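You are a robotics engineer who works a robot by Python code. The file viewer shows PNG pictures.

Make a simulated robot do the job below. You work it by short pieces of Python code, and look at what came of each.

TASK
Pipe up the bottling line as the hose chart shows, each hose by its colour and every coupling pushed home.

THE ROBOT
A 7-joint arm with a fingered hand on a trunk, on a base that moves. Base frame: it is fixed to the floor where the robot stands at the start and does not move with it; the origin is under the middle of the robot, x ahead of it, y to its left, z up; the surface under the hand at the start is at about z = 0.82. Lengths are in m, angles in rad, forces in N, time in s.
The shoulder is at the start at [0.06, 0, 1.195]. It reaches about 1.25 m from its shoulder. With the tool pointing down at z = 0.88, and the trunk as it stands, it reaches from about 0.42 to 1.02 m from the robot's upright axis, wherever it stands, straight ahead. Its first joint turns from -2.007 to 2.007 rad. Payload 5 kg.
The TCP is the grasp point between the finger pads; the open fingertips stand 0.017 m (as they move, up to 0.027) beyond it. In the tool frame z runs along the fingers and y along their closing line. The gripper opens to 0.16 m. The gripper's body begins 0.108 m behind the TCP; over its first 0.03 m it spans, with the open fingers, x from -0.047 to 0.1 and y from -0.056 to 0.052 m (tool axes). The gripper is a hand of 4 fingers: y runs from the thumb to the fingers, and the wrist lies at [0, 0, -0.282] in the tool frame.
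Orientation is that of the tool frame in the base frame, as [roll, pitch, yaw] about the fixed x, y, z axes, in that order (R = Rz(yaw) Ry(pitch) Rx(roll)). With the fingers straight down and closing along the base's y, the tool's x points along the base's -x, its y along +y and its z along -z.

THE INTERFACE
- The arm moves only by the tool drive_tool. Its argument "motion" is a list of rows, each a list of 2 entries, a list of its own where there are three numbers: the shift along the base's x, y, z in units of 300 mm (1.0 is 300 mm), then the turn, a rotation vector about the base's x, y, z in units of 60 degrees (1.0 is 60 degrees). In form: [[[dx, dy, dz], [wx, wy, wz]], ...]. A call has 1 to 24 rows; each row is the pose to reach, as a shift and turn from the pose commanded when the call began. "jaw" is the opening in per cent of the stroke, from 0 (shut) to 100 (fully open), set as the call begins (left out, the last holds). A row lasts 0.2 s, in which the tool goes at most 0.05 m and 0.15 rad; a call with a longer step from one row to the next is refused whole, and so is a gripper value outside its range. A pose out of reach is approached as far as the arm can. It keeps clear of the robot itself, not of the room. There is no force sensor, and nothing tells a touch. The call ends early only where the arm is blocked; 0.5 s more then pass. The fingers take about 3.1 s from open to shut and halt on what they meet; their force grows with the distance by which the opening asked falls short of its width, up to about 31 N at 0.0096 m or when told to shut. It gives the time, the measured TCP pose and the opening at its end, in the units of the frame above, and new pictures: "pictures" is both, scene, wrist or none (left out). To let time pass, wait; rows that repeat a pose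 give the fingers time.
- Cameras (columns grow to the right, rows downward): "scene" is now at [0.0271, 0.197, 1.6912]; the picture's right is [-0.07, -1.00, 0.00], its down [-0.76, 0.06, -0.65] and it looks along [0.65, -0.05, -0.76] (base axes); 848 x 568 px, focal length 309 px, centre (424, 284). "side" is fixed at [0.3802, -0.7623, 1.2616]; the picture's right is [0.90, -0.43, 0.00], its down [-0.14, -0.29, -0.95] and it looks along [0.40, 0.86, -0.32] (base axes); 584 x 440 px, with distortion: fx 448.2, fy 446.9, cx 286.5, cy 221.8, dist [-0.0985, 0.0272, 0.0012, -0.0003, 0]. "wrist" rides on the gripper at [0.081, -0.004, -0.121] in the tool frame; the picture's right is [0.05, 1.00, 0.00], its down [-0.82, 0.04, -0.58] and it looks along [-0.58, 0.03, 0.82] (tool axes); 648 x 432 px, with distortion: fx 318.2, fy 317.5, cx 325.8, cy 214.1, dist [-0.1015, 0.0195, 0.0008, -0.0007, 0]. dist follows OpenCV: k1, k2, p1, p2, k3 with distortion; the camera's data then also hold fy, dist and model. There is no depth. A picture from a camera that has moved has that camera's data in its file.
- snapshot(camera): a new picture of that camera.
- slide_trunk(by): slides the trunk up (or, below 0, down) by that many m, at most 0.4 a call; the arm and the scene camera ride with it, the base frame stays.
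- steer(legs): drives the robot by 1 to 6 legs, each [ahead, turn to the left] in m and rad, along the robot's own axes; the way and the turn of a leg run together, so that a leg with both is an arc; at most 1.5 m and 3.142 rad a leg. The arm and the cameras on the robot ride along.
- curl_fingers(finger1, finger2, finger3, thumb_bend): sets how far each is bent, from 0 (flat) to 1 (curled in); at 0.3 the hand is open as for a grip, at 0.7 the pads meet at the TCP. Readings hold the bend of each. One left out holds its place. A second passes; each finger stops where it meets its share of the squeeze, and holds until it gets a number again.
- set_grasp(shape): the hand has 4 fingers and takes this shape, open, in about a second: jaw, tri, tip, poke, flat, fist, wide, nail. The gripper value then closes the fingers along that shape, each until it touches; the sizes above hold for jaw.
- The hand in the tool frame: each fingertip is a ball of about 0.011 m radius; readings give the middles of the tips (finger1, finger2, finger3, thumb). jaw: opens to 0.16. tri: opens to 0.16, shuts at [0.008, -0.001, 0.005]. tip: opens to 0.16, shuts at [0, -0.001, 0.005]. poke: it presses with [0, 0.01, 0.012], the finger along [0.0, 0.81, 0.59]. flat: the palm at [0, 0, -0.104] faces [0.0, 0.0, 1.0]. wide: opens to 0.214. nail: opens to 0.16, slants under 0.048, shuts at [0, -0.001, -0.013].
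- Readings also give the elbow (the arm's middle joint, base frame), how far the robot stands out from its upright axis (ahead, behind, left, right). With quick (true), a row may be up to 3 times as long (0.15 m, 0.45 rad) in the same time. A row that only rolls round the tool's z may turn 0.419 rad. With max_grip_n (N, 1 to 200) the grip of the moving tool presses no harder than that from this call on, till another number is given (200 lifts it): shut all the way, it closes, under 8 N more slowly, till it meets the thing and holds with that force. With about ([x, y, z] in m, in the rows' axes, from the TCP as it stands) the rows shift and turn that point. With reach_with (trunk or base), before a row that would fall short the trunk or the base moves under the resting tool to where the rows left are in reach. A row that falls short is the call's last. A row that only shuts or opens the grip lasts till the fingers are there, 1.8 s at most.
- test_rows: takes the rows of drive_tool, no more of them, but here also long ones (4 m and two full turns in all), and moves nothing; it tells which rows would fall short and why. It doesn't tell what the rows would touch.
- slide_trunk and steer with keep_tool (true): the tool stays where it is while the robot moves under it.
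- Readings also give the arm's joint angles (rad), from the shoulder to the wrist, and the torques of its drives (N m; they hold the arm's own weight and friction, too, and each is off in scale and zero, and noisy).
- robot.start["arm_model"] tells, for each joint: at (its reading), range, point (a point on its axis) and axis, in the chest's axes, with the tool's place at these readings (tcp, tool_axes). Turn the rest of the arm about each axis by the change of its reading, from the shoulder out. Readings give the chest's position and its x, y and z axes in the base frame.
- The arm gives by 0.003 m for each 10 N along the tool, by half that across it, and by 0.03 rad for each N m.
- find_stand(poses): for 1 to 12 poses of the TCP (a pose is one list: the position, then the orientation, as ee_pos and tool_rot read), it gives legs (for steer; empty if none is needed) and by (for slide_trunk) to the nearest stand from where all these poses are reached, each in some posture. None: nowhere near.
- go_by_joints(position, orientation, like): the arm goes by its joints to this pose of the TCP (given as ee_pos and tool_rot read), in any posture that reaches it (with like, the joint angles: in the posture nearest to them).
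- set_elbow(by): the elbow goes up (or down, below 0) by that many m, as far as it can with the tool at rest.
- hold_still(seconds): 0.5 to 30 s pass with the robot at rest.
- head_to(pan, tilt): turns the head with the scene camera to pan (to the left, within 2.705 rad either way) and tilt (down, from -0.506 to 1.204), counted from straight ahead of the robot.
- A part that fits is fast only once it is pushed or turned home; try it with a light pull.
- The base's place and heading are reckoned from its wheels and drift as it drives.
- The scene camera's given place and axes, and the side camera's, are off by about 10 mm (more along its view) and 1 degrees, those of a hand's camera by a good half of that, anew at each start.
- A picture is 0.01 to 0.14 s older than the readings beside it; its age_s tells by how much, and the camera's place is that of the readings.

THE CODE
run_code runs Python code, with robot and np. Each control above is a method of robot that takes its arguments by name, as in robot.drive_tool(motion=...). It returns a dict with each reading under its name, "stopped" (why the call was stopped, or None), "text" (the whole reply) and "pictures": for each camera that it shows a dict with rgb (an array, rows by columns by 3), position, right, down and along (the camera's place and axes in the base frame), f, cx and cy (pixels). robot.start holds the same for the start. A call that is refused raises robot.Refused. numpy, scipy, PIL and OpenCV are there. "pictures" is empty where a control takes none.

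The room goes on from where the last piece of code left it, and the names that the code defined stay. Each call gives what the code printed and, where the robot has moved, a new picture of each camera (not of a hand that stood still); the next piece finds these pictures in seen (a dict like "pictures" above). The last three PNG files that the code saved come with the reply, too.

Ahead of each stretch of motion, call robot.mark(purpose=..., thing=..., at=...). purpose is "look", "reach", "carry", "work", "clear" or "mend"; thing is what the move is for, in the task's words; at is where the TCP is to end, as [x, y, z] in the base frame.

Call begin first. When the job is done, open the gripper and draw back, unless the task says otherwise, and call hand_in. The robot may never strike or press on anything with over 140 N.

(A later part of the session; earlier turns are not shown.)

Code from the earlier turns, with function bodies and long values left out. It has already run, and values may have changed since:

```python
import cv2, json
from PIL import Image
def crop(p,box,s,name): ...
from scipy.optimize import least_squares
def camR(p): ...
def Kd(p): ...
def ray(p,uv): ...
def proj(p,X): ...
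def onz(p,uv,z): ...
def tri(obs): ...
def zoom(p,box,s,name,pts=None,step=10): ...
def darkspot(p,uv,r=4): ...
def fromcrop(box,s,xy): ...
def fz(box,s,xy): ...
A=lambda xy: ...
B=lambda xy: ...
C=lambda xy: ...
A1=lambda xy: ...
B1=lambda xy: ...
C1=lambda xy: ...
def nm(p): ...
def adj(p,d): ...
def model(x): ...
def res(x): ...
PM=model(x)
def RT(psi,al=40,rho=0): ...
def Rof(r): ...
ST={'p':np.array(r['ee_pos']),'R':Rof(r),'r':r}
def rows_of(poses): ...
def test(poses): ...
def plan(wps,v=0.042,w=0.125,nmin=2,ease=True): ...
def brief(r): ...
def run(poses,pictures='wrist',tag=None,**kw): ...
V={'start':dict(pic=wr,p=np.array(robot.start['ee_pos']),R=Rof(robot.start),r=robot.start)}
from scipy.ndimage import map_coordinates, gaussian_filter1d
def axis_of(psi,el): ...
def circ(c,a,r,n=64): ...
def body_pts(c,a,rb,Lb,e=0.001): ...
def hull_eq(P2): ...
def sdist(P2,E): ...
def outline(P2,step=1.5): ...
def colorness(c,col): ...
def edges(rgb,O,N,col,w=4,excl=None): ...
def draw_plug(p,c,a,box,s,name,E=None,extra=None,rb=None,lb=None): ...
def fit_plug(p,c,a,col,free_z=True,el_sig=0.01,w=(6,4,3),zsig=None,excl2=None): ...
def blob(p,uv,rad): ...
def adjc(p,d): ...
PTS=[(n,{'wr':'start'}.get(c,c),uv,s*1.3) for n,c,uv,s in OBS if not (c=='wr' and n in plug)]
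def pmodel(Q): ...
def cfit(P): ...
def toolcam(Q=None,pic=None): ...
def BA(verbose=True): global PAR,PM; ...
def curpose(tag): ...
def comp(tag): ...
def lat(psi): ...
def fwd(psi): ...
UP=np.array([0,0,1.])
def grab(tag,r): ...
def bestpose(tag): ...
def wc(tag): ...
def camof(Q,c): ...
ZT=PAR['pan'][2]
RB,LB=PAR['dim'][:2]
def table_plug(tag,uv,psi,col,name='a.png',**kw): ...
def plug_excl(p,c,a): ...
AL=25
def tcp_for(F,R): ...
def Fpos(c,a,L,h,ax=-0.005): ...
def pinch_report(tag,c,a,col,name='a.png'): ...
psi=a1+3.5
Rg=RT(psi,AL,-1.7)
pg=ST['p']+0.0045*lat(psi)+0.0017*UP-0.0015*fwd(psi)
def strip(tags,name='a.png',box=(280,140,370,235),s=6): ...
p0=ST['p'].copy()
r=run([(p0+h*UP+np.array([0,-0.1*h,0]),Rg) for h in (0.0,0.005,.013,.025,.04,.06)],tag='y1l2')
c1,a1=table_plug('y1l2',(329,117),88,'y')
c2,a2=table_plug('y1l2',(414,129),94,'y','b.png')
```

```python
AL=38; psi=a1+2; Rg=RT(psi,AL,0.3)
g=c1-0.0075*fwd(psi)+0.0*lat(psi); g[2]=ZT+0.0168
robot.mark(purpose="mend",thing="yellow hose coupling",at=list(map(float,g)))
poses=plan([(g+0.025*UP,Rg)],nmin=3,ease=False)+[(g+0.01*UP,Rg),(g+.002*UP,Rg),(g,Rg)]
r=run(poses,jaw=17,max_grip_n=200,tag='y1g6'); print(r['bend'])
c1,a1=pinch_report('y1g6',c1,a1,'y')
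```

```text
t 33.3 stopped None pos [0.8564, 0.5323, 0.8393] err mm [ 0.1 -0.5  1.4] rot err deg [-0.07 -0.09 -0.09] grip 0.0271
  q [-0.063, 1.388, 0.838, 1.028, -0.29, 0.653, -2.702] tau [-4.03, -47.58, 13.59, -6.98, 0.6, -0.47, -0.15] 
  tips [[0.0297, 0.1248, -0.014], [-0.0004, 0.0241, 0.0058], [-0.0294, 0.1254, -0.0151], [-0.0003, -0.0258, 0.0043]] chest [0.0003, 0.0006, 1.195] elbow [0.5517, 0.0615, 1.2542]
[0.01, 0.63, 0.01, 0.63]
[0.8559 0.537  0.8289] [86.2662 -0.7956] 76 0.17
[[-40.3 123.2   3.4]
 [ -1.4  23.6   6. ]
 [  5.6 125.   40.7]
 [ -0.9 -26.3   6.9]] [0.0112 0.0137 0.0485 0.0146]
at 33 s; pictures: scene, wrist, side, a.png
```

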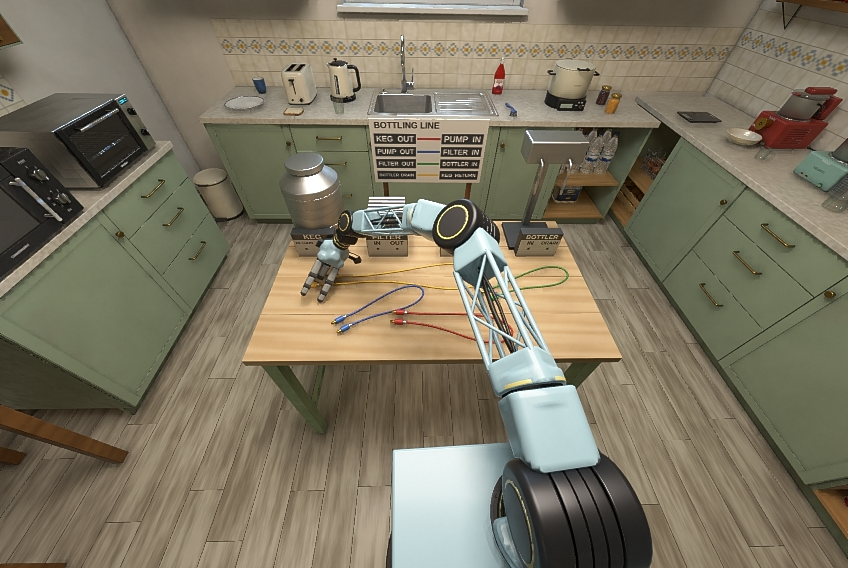

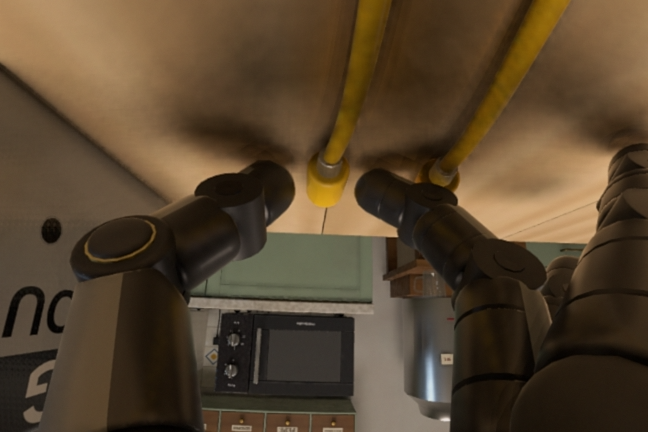

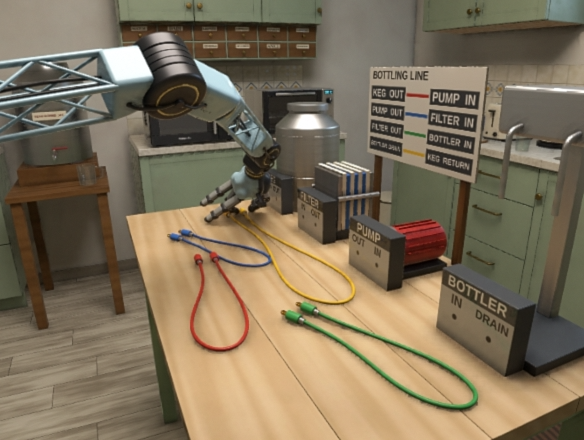

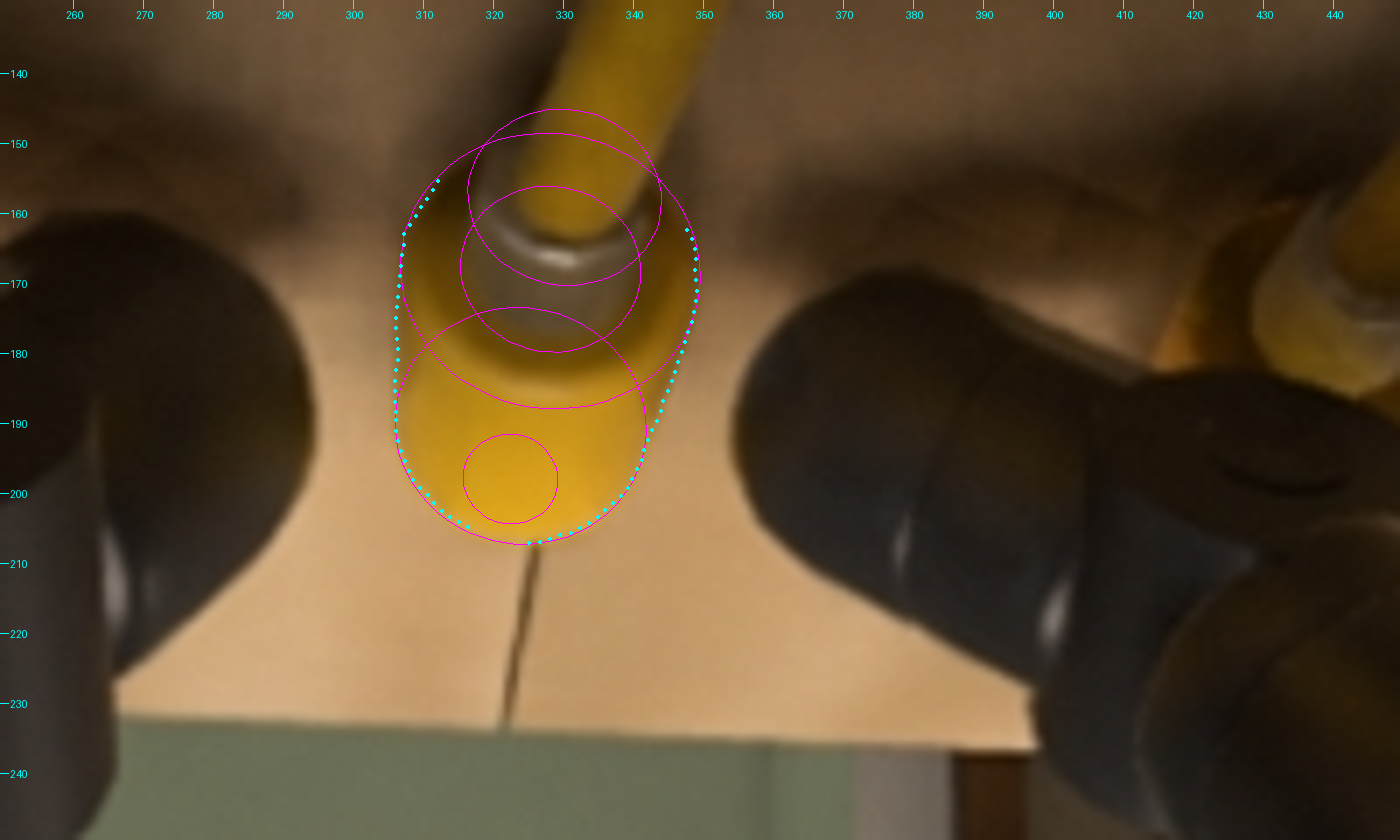

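```python
g=ST['p']-0.0015*UP-0.002*fwd(psi)
r=run([(g,Rg)],tag='y1g7')
r=run([(g,Rg)],jaw=0,tag='y1c4'); print(r['bend'])
robot.mark(purpose="carry",thing="yellow hose coupling",at=list(map(float,g+.025*UP)))
r=run([(g+h*UP,Rg) for h in (0.004,.010,.018,.025)],tag='y1l3'); print(r['bend'])
strip(['y1g7','y1c4','y1l3'],s=5)
```

```text
t 33.9 stopped None pos [0.8569, 0.5319, 0.8383] err mm [0.6 1.1 1.9] rot err deg [-0.02 -0.33 -0.05] grip 0.0274
  q [-0.059, 1.388, 0.838, 1.033, -0.291, 0.648, -2.705] tau [-2.51, -45.35, 10.67, -6.62, 0.2, -0.21, -0.08] 
  tips [[0.0297, 0.1248, -0.014], [-0.0004, 0.0241, 0.0058], [-0.0294, 0.1254, -0.0151], [-0.0003, -0.0258, 0.0043]] chest [-0.0, 0.0004, 1.195] elbow [0.5527, 0.0598, 1.2569]
t 35.4 stopped None pos [0.8546, 0.5302, 0.8396] err mm [-1.7 -0.6  3.2] rot err deg [-0.12  0.09 -0.12] grip 0.0124
  q [-0.059, 1.388, 0.838, 1.03, -0.29, 0.656, -2.702] tau [-4.57, -44.57, 11.71, -6.77, 0.26, -0.65, -0.26] 
  tips [[0.0299, 0.1182, -0.0093], [0.0006, 0.0144, 0.0053], [-0.0306, 0.1144, -0.0055], [0.0008, -0.0186, 0.0038]] chest [-0.0, 0.0003, 1.1949] elbow [0.5528, 0.0617, 1.256]
[0.08, 0.69, 0.11, 0.66]
t 36.8 stopped None pos [0.8549, 0.5301, 0.8612] err mm [-1.4 -0.7 -0.2] rot err deg [-0.13 -0.04 -0.11] grip 0.0121
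  q [-0.054, 1.354, 0.841, 1.051, -0.288, 0.663, -2.686] tau [-3.99, -48.15, 13.84, -9.03, 0.89, -0.7, -0.3] 
  tips [[0.0302, 0.1005, 0.0021], [0.0004, 0.0142, 0.0059], [-0.0298, 0.0915, 0.0049], [0.0008, -0.0186, 0.0038]] chest [0.0003, 0.0006, 1.1949] elbow [0.552, 0.0596, 1.275]
[0.22, 0.68, 0.29, 0.66]
at 37 s; pictures: scene, wrist, side, a.png
```

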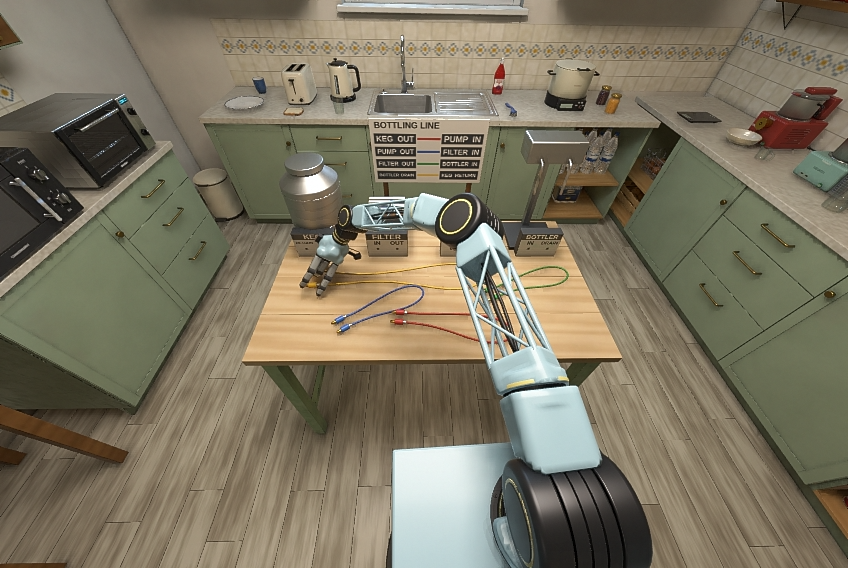

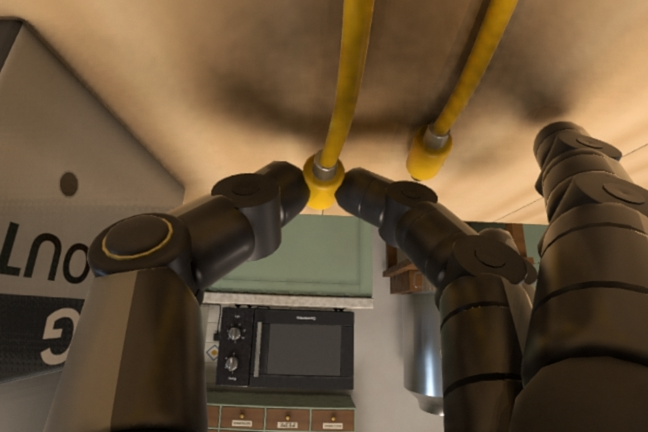

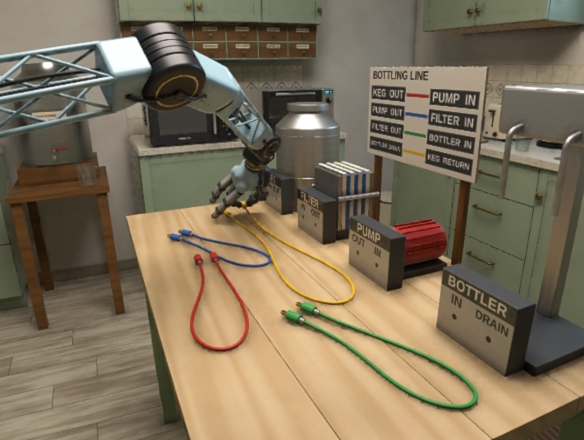

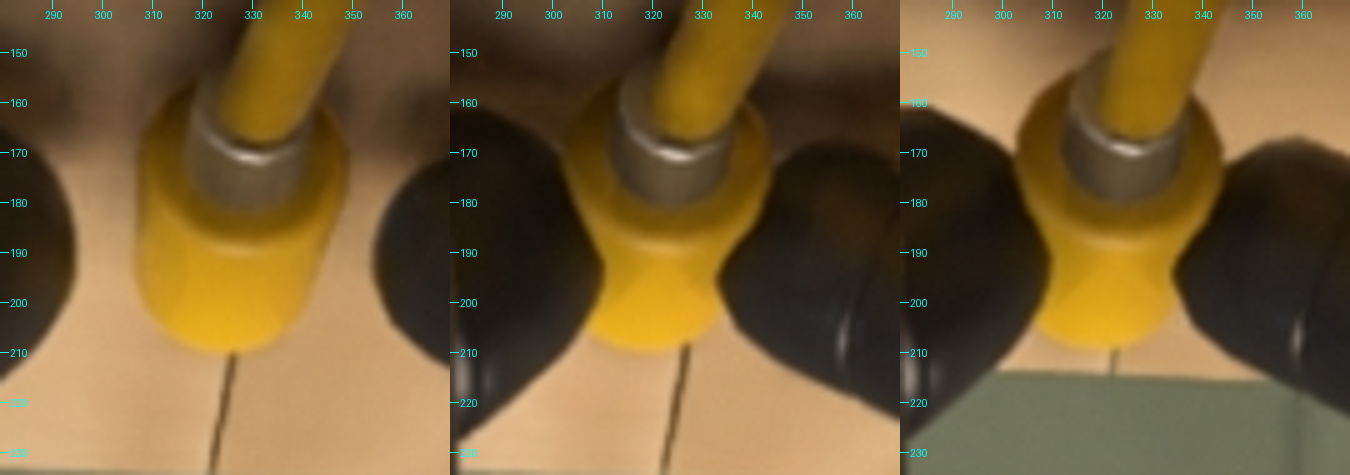

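```python
r=robot.curl_fingers(finger1=0,finger3=0); brief(r); print(r['bend']); grab('y1l4',r)
strip(['y1c4','y1l3','y1l4'],s=5)
```

```text
t 37.7 stopped None pos [0.8549, 0.5302, 0.8613] err mm [-1.4 -0.6 -0.1] rot err deg [-0.13 -0.04 -0.11] grip 0.1346
  q [-0.054, 1.356, 0.841, 1.049, -0.288, 0.663, -2.686] tau [-4.47, -49.2, 13.36, -8.15, 0.86, -0.57, -0.21] 
  tips [[0.0304, 0.1256, -0.0159], [0.0004, 0.0142, 0.0059], [-0.0304, 0.1232, -0.014], [0.0008, -0.0186, 0.0038]] chest [0.0003, 0.0006, 1.1949] elbow [0.5508, 0.0582, 1.2716]
[0.01, 0.68, 0.03, 0.66]
at 38 s; pictures: scene, wrist, side, a.png
```

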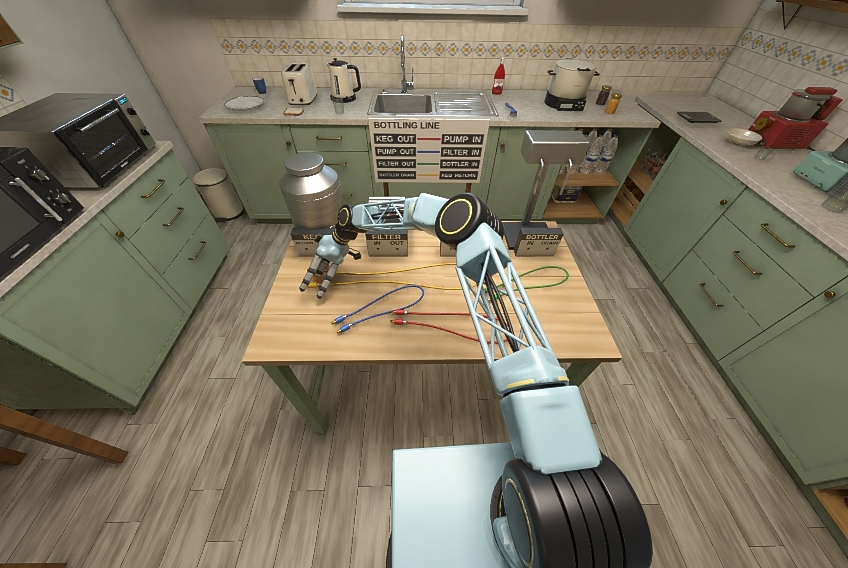

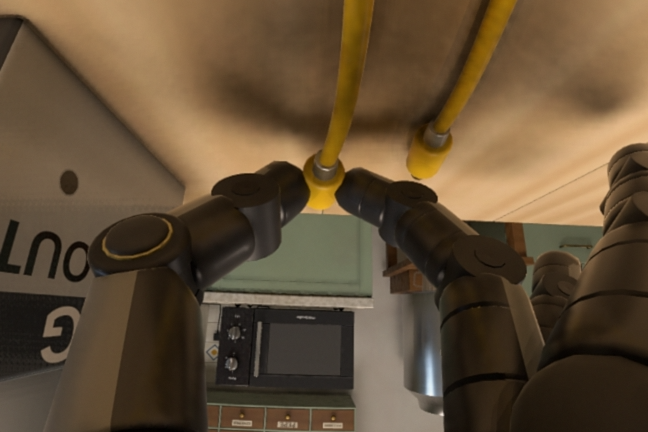

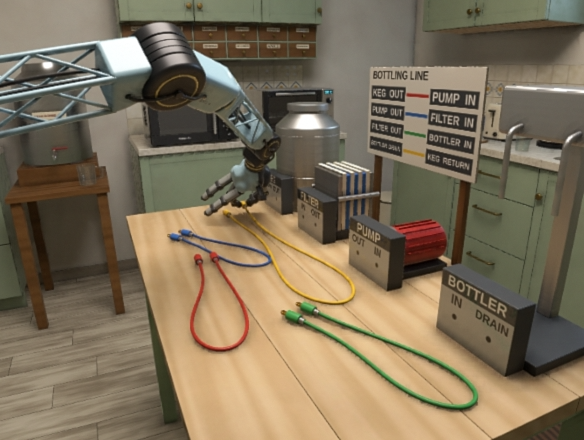

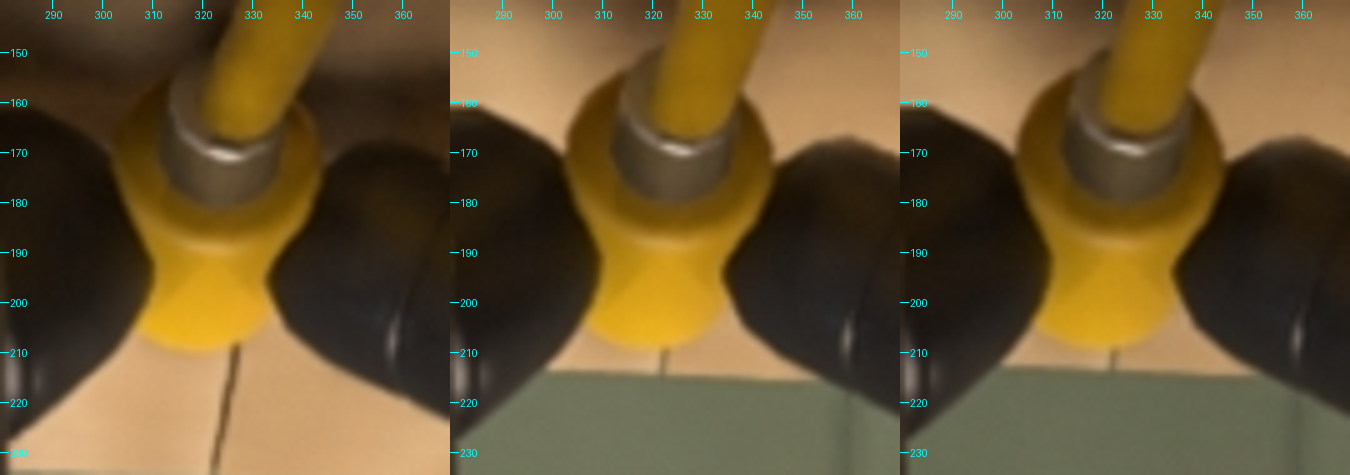

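```python
def track(t0,t1):
    out=[]
    for box in [(314,163,334,176),(312,182,332,192),(312,203,330,213)]:
        a=V[t0]['pic']['rgb'].astype(np.float32); b=V[t1]['pic']['rgb'].astype(np.float32)
        f=(lambda im:colorness(im,COL).astype(np.float32)) if box[1]>200 else (lambda im:im.mean(2))
        a,b=f(a),f(b); s=8; m=8
        T=cv2.resize(a[box[1]:box[3],box[0]:box[2]],None,fx=s,fy=s,interpolation=cv2.INTER_CUBIC)
        I=cv2.resize(b[box[1]-m:box[3]+m,box[0]-m:box[2]+m],None,fx=s,fy=s,interpolation=cv2.INTER_CUBIC)
        R_=cv2.matchTemplate(I,T,cv2.TM_CCOEFF_NORMED); _,mx,_,loc=cv2.minMaxLoc(R_); out.append((loc[0]/s-m,loc[1]/s-m,round(mx,2)))
    print(t0,t1,out)
COL='y'; track('y1c2','y1l'); track('y1c4','y1l3'); track('y1l3','y1l4')
robot.mark(purpose="carry",thing="yellow hose to BOTTLER DRAIN",at=[0.845,0.47,0.98])
r=run(plan([((0.845,0.47,0.98),RT(80,55,0))],v=0.025,w=0.07),tag='y1l5')
track('y1l4','y1l5'); strip(['y1l4','y1l5'])
```

```text
y1c2 y1l [(-0.125, -1.5, 0.85), (0.25, -1.0, 1.0), (-0.125, 0.875, 0.99)]
y1c4 y1l3 [(0.625, -1.125, 0.95), (0.625, -0.75, 1.0), (0.5, -0.375, 0.99)]
y1l3 y1l4 [(0.125, -0.25, 0.96), (0.25, -0.125, 1.0), (0.0, -0.125, 1.0)]
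t 39.6 stopped None pos [0.8461, 0.4715, 0.9808] err mm [1.1 1.5 0.8] rot err deg [-0.11  0.04 -0.18] grip 0.1347
  q [0.276, 1.297, 1.096, 1.419, -0.26, 0.4, -2.705] tau [-3.6, -41.81, 18.86, -5.91, 0.59, -0.85, -0.05] 
  tips [[0.0306, 0.1255, -0.0169], [0.0004, 0.0142, 0.0059], [-0.0303, 0.1247, -0.0152], [0.0008, -0.0186, 0.0038]] chest [0.0004, 0.0004, 1.1949] elbow [0.5379, -0.0992, 1.3096]
y1l4 y1l5 [(-0.125, -0.75, 0.87), (-0.125, -0.125, 0.98), (-1.0, 2.875, 0.96)]
at 40 s; pictures: scene, wrist, side, a.png
```

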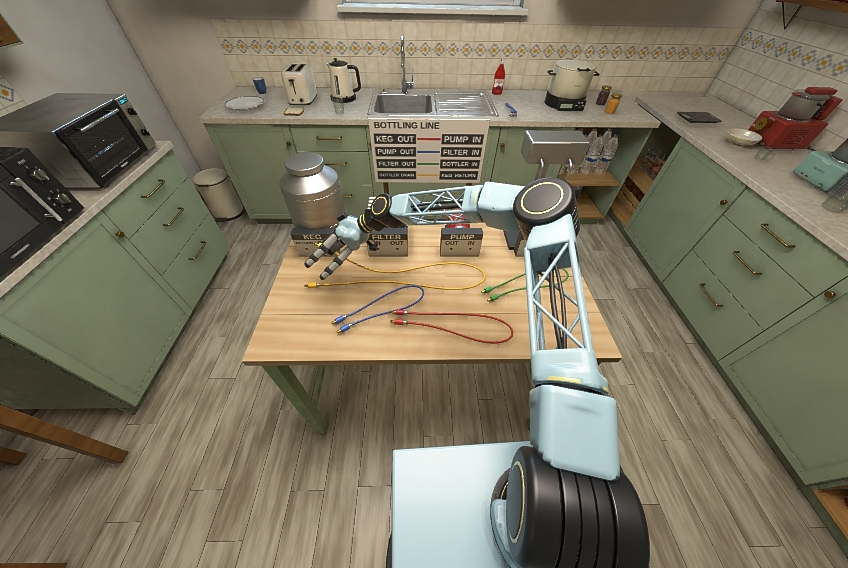

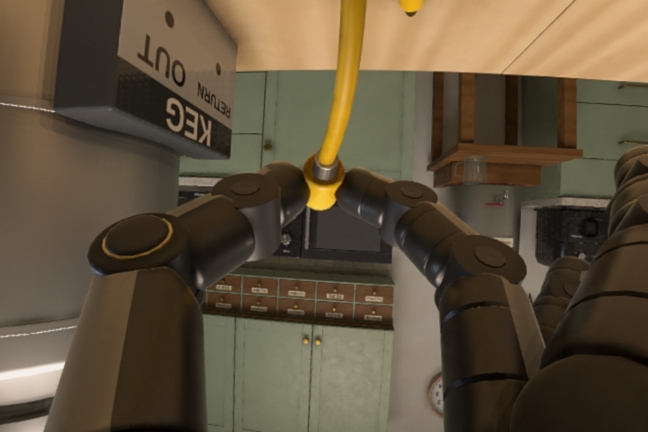

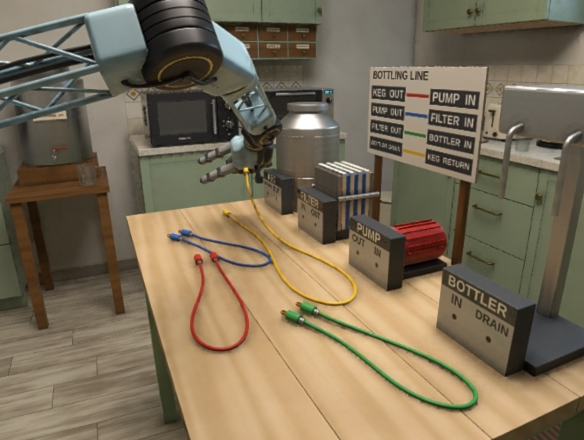

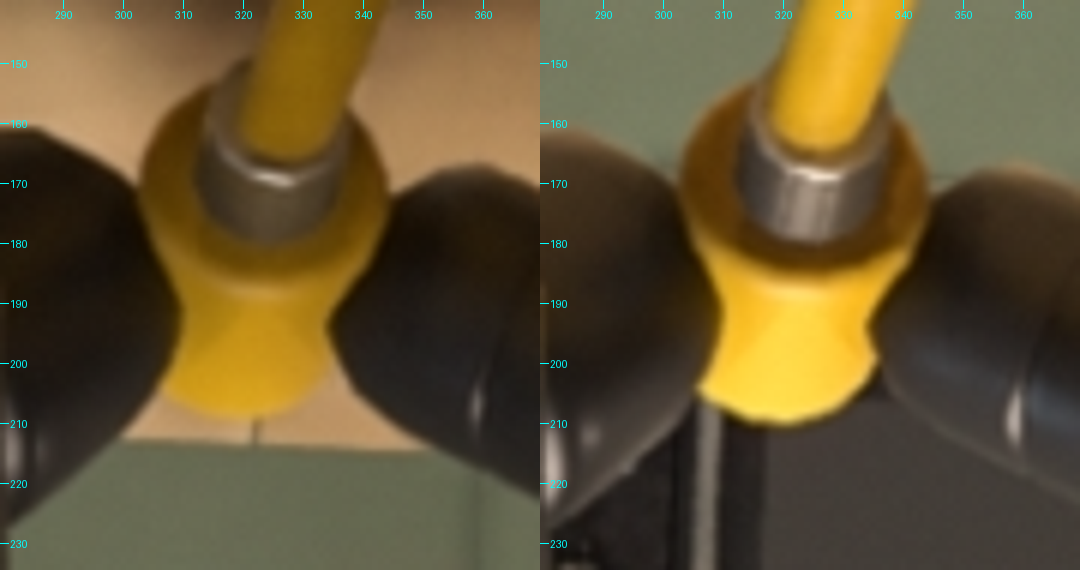

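```python
poses=plan([((0.84,0.34,1.08),RT(52,64,0)),((0.83,0.15,1.14),RT(25,66,0))],v=0.035,w=0.09); print(len(poses)); test(poses)
r=run(poses,tag='y1l6')
track('y1l5','y1l6'); strip(['y1l5','y1l6'])
```

```text
13
every row is in reach
fingertips at the last pose, as now bent (base frame): [[0.751, 0.252, 1.12], [0.829, 0.165, 1.138], [0.775, 0.262, 1.174], [0.841, 0.134, 1.138]]
t 42.7 stopped None pos [0.8303, 0.1491, 1.1407] err mm [ 0.3 -0.9  0.7] rot err deg [ 0.25 -0.02 -0.11] grip 0.1346
  q [0.773, 0.77, 1.08, 2.133, 0.105, -0.497, -2.365] tau [-4.69, -27.96, 12.36, -8.85, -0.63, -1.57, -0.11] 
  tips [[0.0306, 0.1255, -0.0169], [0.0004, 0.0142, 0.0059], [-0.0303, 0.1247, -0.0152], [0.0008, -0.0186, 0.0038]] chest [0.0001, 0.0, 1.1948] elbow [0.349, -0.2226, 1.5393]
y1l5 y1l6 [(-0.625, 0.375, 0.79), (-0.375, 1.125, 0.99), (6.375, 0.875, 0.76)]
at 43 s; pictures: scene, wrist, side, a.png
```

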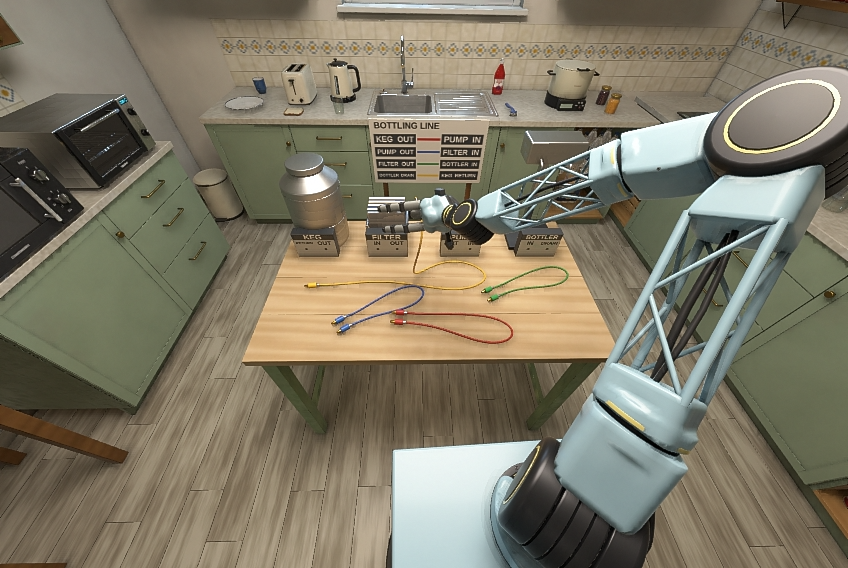

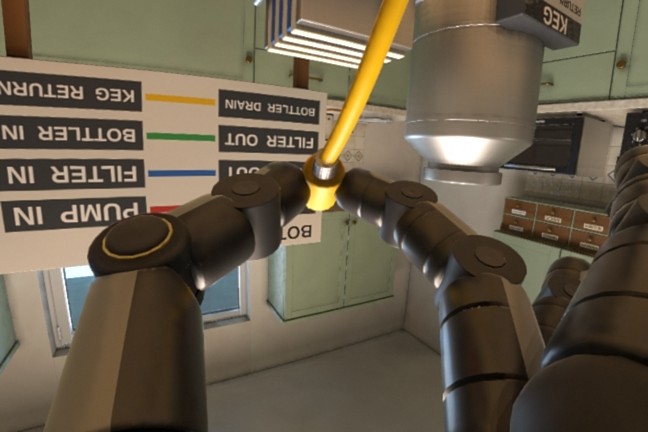

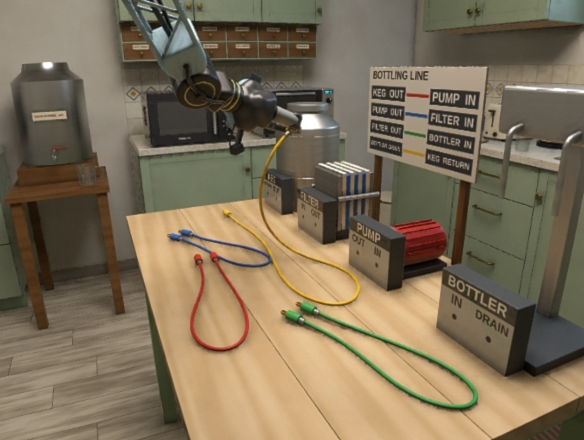

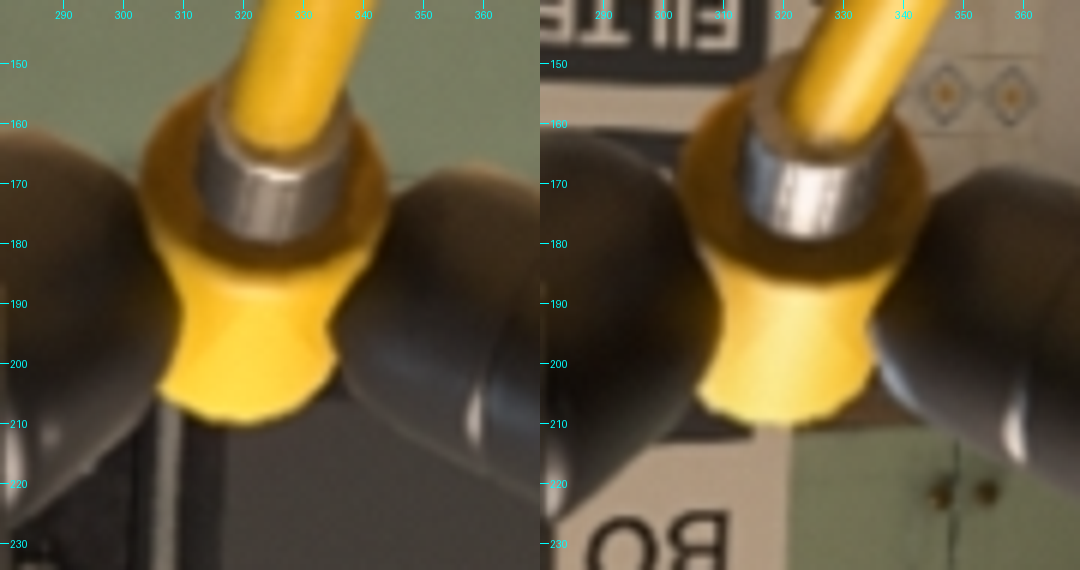

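```python
poses=plan([((0.86,-0.10,1.22),RT(8,68,0)),((0.85,-0.38,1.20),RT(0,66,0))],v=0.038,w=0.09); print(len(poses)); test(poses)
r=run(poses,tag='y1l7')
track('y1l6','y1l7'); strip(['y1l6','y1l7'])
```

```text
16
every row is in reach
fingertips at the last pose, as now bent (base frame): [[0.822, -0.254, 1.18], [0.855, -0.366, 1.198], [0.848, -0.255, 1.234], [0.853, -0.399, 1.198]]
t 46.5 stopped None pos [0.848, -0.382, 1.1999] err mm [-2.  -2.  -0.1] rot err deg [ 0.08 -0.   -0.13] grip 0.1348
  q [1.389, 0.862, 1.127, 1.803, -0.099, -0.094, -2.327] tau [-4.67, -32.13, 15.0, -10.44, 0.13, -1.41, -0.03] 
  tips [[0.0306, 0.1255, -0.0169], [0.0004, 0.0142, 0.0059], [-0.0303, 0.1247, -0.0152], [0.0008, -0.0186, 0.0038]] chest [-0.0001, -0.0001, 1.195] elbow [0.1693, -0.3798, 1.5053]
y1l6 y1l7 [(2.5, -1.25, 0.9), (0.5, -1.25, 0.97), (-8.0, 7.375, 0.42)]
at 47 s; pictures: scene, wrist, side, a.png
```

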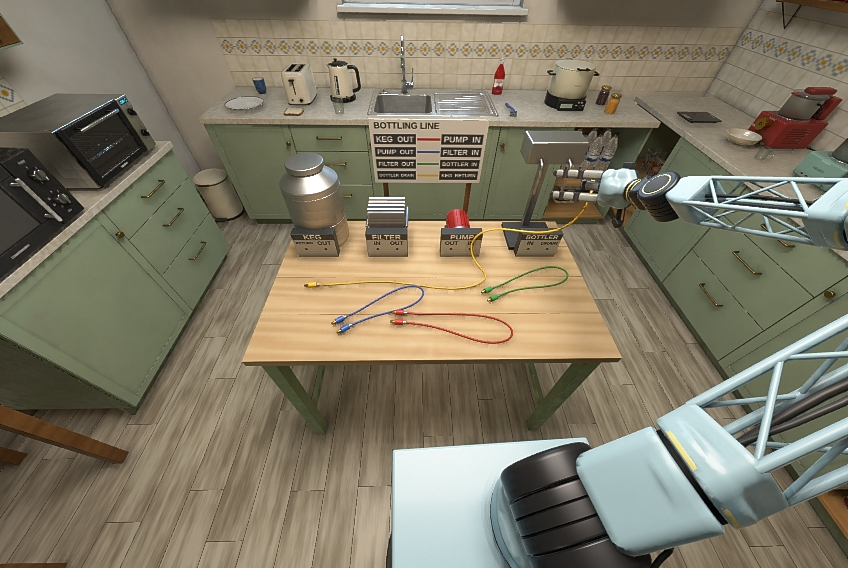

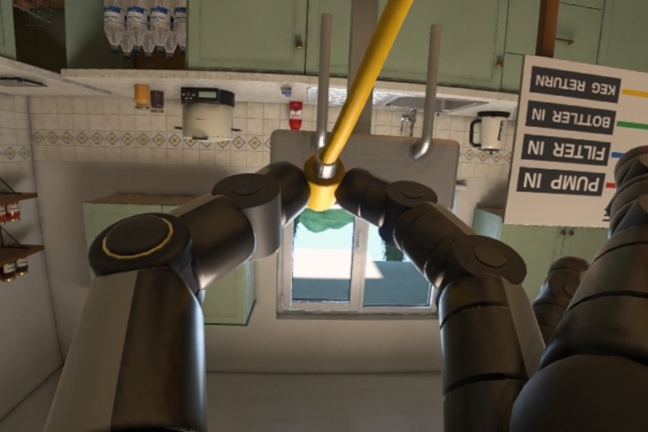

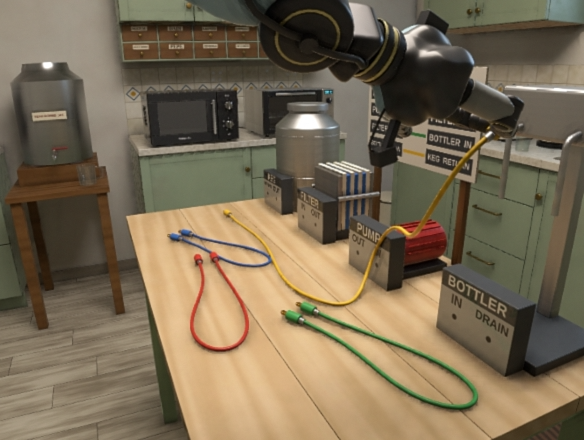

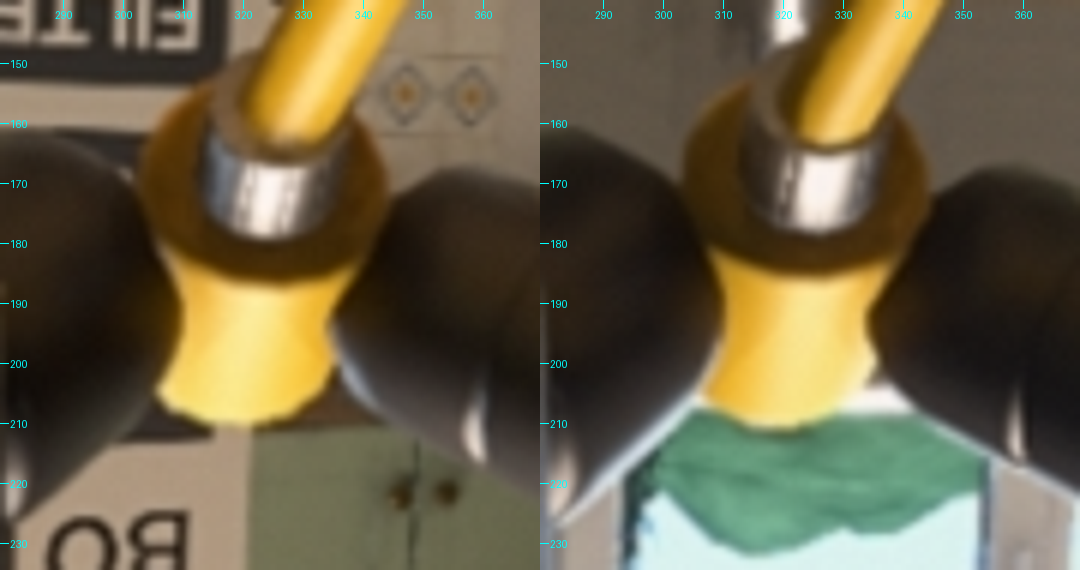

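```python
poses=plan([((0.77,-0.45,1.08),RT(-3,58,0)),((0.76,-0.43,0.95),RT(-3,46,0))],v=0.035,w=0.09); print(len(poses)); test(poses)
robot.mark(purpose="carry",thing="yellow hose to BOTTLER DRAIN",at=[0.76,-0.43,0.95])
r=run(poses,tag='y1l8')
strip(['y1l7','y1l8'])
```

```text
11
every row is in reach
fingertips at the last pose, as now bent (base frame): [[0.733, -0.303, 0.94], [0.765, -0.417, 0.946], [0.776, -0.306, 0.982], [0.761, -0.45, 0.947]]
t 49.2 stopped None pos [0.7584, -0.4303, 0.9511] err mm [-1.6 -0.3  1.1] rot err deg [-0.03 -0.12 -0.1 ] grip 0.1347
  q [1.244, 0.937, 0.737, 1.84, -0.18, -0.073, -2.264] tau [-4.84, -36.69, 12.12, -7.22, 0.11, -1.2, -0.07] 
  tips [[0.0306, 0.1255, -0.0169], [0.0004, 0.0142, 0.0059], [-0.0303, 0.1247, -0.0152], [0.0008, -0.0186, 0.0038]] chest [-0.0001, -0.0004, 1.1951] elbow [0.2236, -0.3899, 1.4656]
at 49 s; pictures: scene, wrist, side, a.png
```

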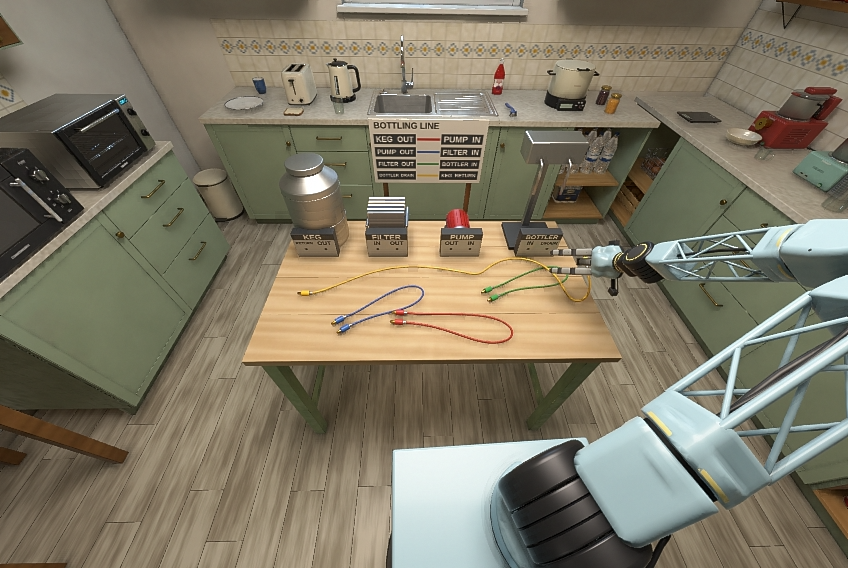

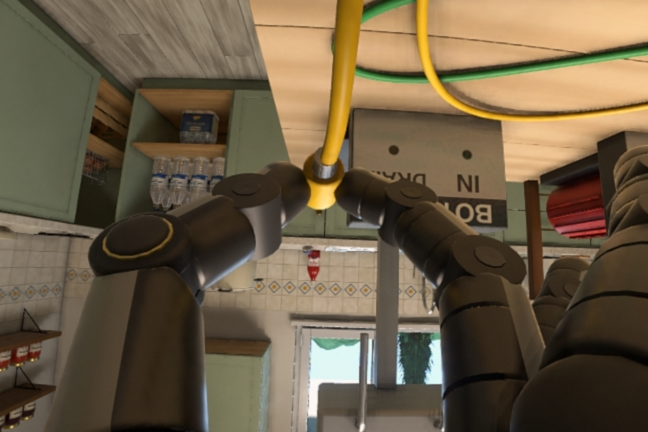

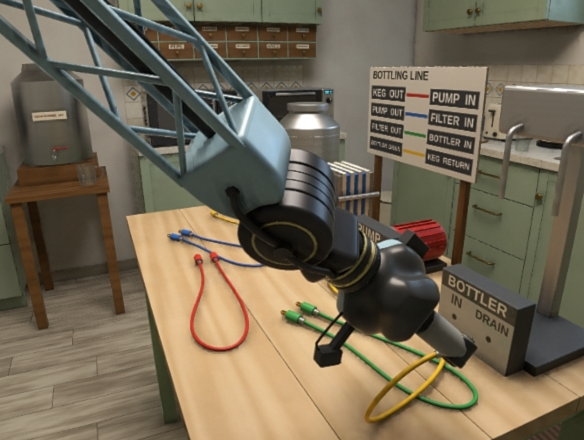

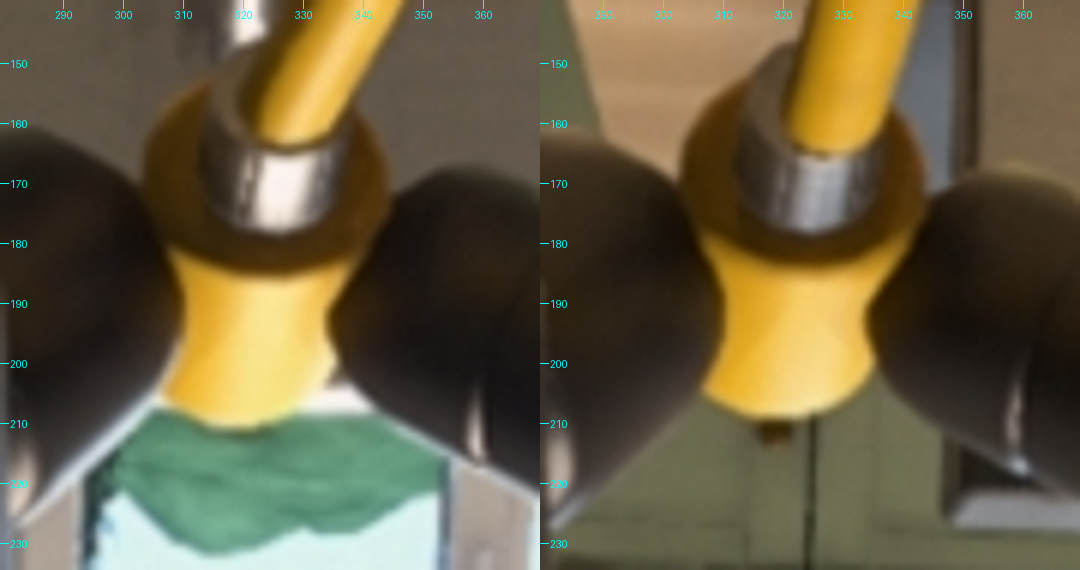

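```python
def gedges(rgb,O,N,w,sign=0,minc=12):
    t=np.arange(-w-1.5,w+1.51,.25); E=[]
    f=rgb.astype(float)
    for o,n in zip(O,N):
        X=o+np.outer(t,n)
        pr=np.stack([map_coordinates(f[...,k],[X[:,1],X[:,0]],order=1) for k in range(3)],1)
        g=np.gradient(gaussian_filter1d(pr,2,axis=0),axis=0)
        m=np.linalg.norm(g,axis=1) if sign==0 else np.clip(sign*g.sum(1)/1.7,0,None)
        i=6+np.argmax(m[6:-6])
        if m[i]*12<minc or i==6 or i==len(t)-7: continue
        a,b=i-6,i+7; ww=np.clip(m[a:b]-0.5*m[i],0,None); E.append(o+n*(ww@t[a:b])/ww.sum())
    return np.array(E).reshape(-1,2)
def tframe(al):  # level frame in tool axes: forward,left,up for tilt al
    return RT(0,al,0).T
def hand_cam(tag,al):
    q=toolcam(pic=V[tag]['pic']); M=RT(0,al,0); R=M@camR(q); q['position']=M@q['position']; q['right'],q['down'],q['along']=R.T; return q
RF=0.0052
def fit_hand(tag,x0,al=38,name='a.png',xs=0.0015,verbose=True):
    p=hand_cam(tag,al); x=np.array(x0,float); tips=np.array(V[tag]['r']['fingertips'])@RT(0,al,0).T
    tc=proj(p,np.array([tips[1]+[0,.0009,0],tips[3]-[0,.002,0]])); tr=np.array([.0107,.0137])*318/np.linalg.norm(tips[[1,3]]-p['position'],axis=1)
    free=lambda O,m=2.0:(np.linalg.norm(O-tc[0],axis=1)>tr[0]+m)&(np.linalg.norm(O-tc[1],axis=1)>tr[1]+m)
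    for w in (4,2.5,2):
        c,a=x[:3],axis_of(*x[3:])
        O,N=outline(proj(p,body_pts(c,a,RB,LB)),1.0); ex=plug_excl(p,c,a)
        k=free(O)&~np.array([ex(o) for o in O]); E1=gedges(p['rgb'],O[k],N[k],w)
        O,N=outline(proj(p,circ(c-a*LB/2,a,RF)),1.0); k=N[:,1]>0.2; E2=gedges(p['rgb'],O[k],N[k],w,minc=10)
        O,N=outline(proj(p,circ(c-a*(LB/2-.0003),a,RB-.0005)),1.0); k=(N[:,1]>0.6)&free(O); E3=gedges(p['rgb'],O[k],N[k],w,sign=1,minc=10)
        def f(x):
            c,a=x[:3],axis_of(*x[3:])
            return np.r_[sdist(proj(p,body_pts(c,a,RB,LB)),E1)/.5,sdist(proj(p,circ(c-a*LB/2,a,RF)),E2)/1.2,sdist(proj(p,circ(c-a*(LB/2-.0003),a,RB-.0005)),E3)/2.,(x[0]-x0[0])/xs*3,(x[3:]-x0[3:])/.15]
        S=least_squares(f,x,loss='soft_l1',x_scale=[.001,.001,.001,.02,.02]); x=S.x
    c,a=x[:3],axis_of(*x[3:])
    if verbose: print(tag,'c mm',np.round(c*1e3,1),'yaw,pitch',np.round(np.degrees(x[3:]),1),'tip',np.round((c+a*(LB/2+.014))*1e3,1),len(E1),len(E2),len(E3),'rms',round(np.sqrt(np.mean(S.fun[:len(E1)]**2))*.5,2))
    if name: draw_plug(p,c,a,(280,135,370,230),9,name,np.vstack([E1,E2,E3]))
    return x
x0=np.array([0.009,0,-0.0095,-0.04,0])
for t in ['y1g7','y1c4','y1l4','y1l5','y1l6','y1l7']: fit_hand(t,x0,name='b.png' if t=='y1l4' else None)
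XH=fit_hand('y1l8',x0)
cp=wc('y1l8')
for n in ('BD','BI'):
    uv=proj(cp,PM[n]); c,ax,E=blob(V['y1l8']['pic'],uv,9); print(n,c,ax,uv); PTS.append((n,'y1l8',c,0.3))
```

```text
y1g7 c mm [ 5.8  0.7 -9. ] yaw,pitch [-1.7 -0.3] tip [33.6 -0.1 -9.1] 115 33 0 rms 0.23
y1c4 c mm [ 9.1 -0.5 -9.4] yaw,pitch [-9.4 -3.3] tip [ 36.5  -5.1 -11. ] 38 14 6 rms 0.52
y1l4 c mm [ 9.  -0.9 -9.7] yaw,pitch [-7.3 -3.5] tip [ 36.5  -4.4 -11.4] 37 24 6 rms 0.48
y1l5 c mm [ 9.1 -0.6 -9.5] yaw,pitch [-8.4 -1.7] tip [ 36.6  -4.7 -10.3] 33 25 1 rms 0.44
y1l6 c mm [ 8.6 -0.1 -9.1] yaw,pitch [-10.9  -1.9] tip [ 35.9  -5.3 -10.1] 36 20 7 rms 0.55
y1l7 c mm [ 9.1 -0.9 -9. ] yaw,pitch [-6.4 -1.9] tip [36.8 -4.  -9.9] 33 21 0 rms 0.68
y1l8 c mm [ 9.  -1.2 -9.7] yaw,pitch [-5.2 -2.7] tip [ 36.7  -3.7 -11. ] 32 25 1 rms 0.25
BD [393.4756 149.8602] (9.355728149414062, 10.063273429870605) [392.748  148.3934]
BI [466.7229 154.4558] (8.80355453491211, 9.756692886352539) [465.9485 153.0966]
at 49 s; pictures: b.png, a.png
```

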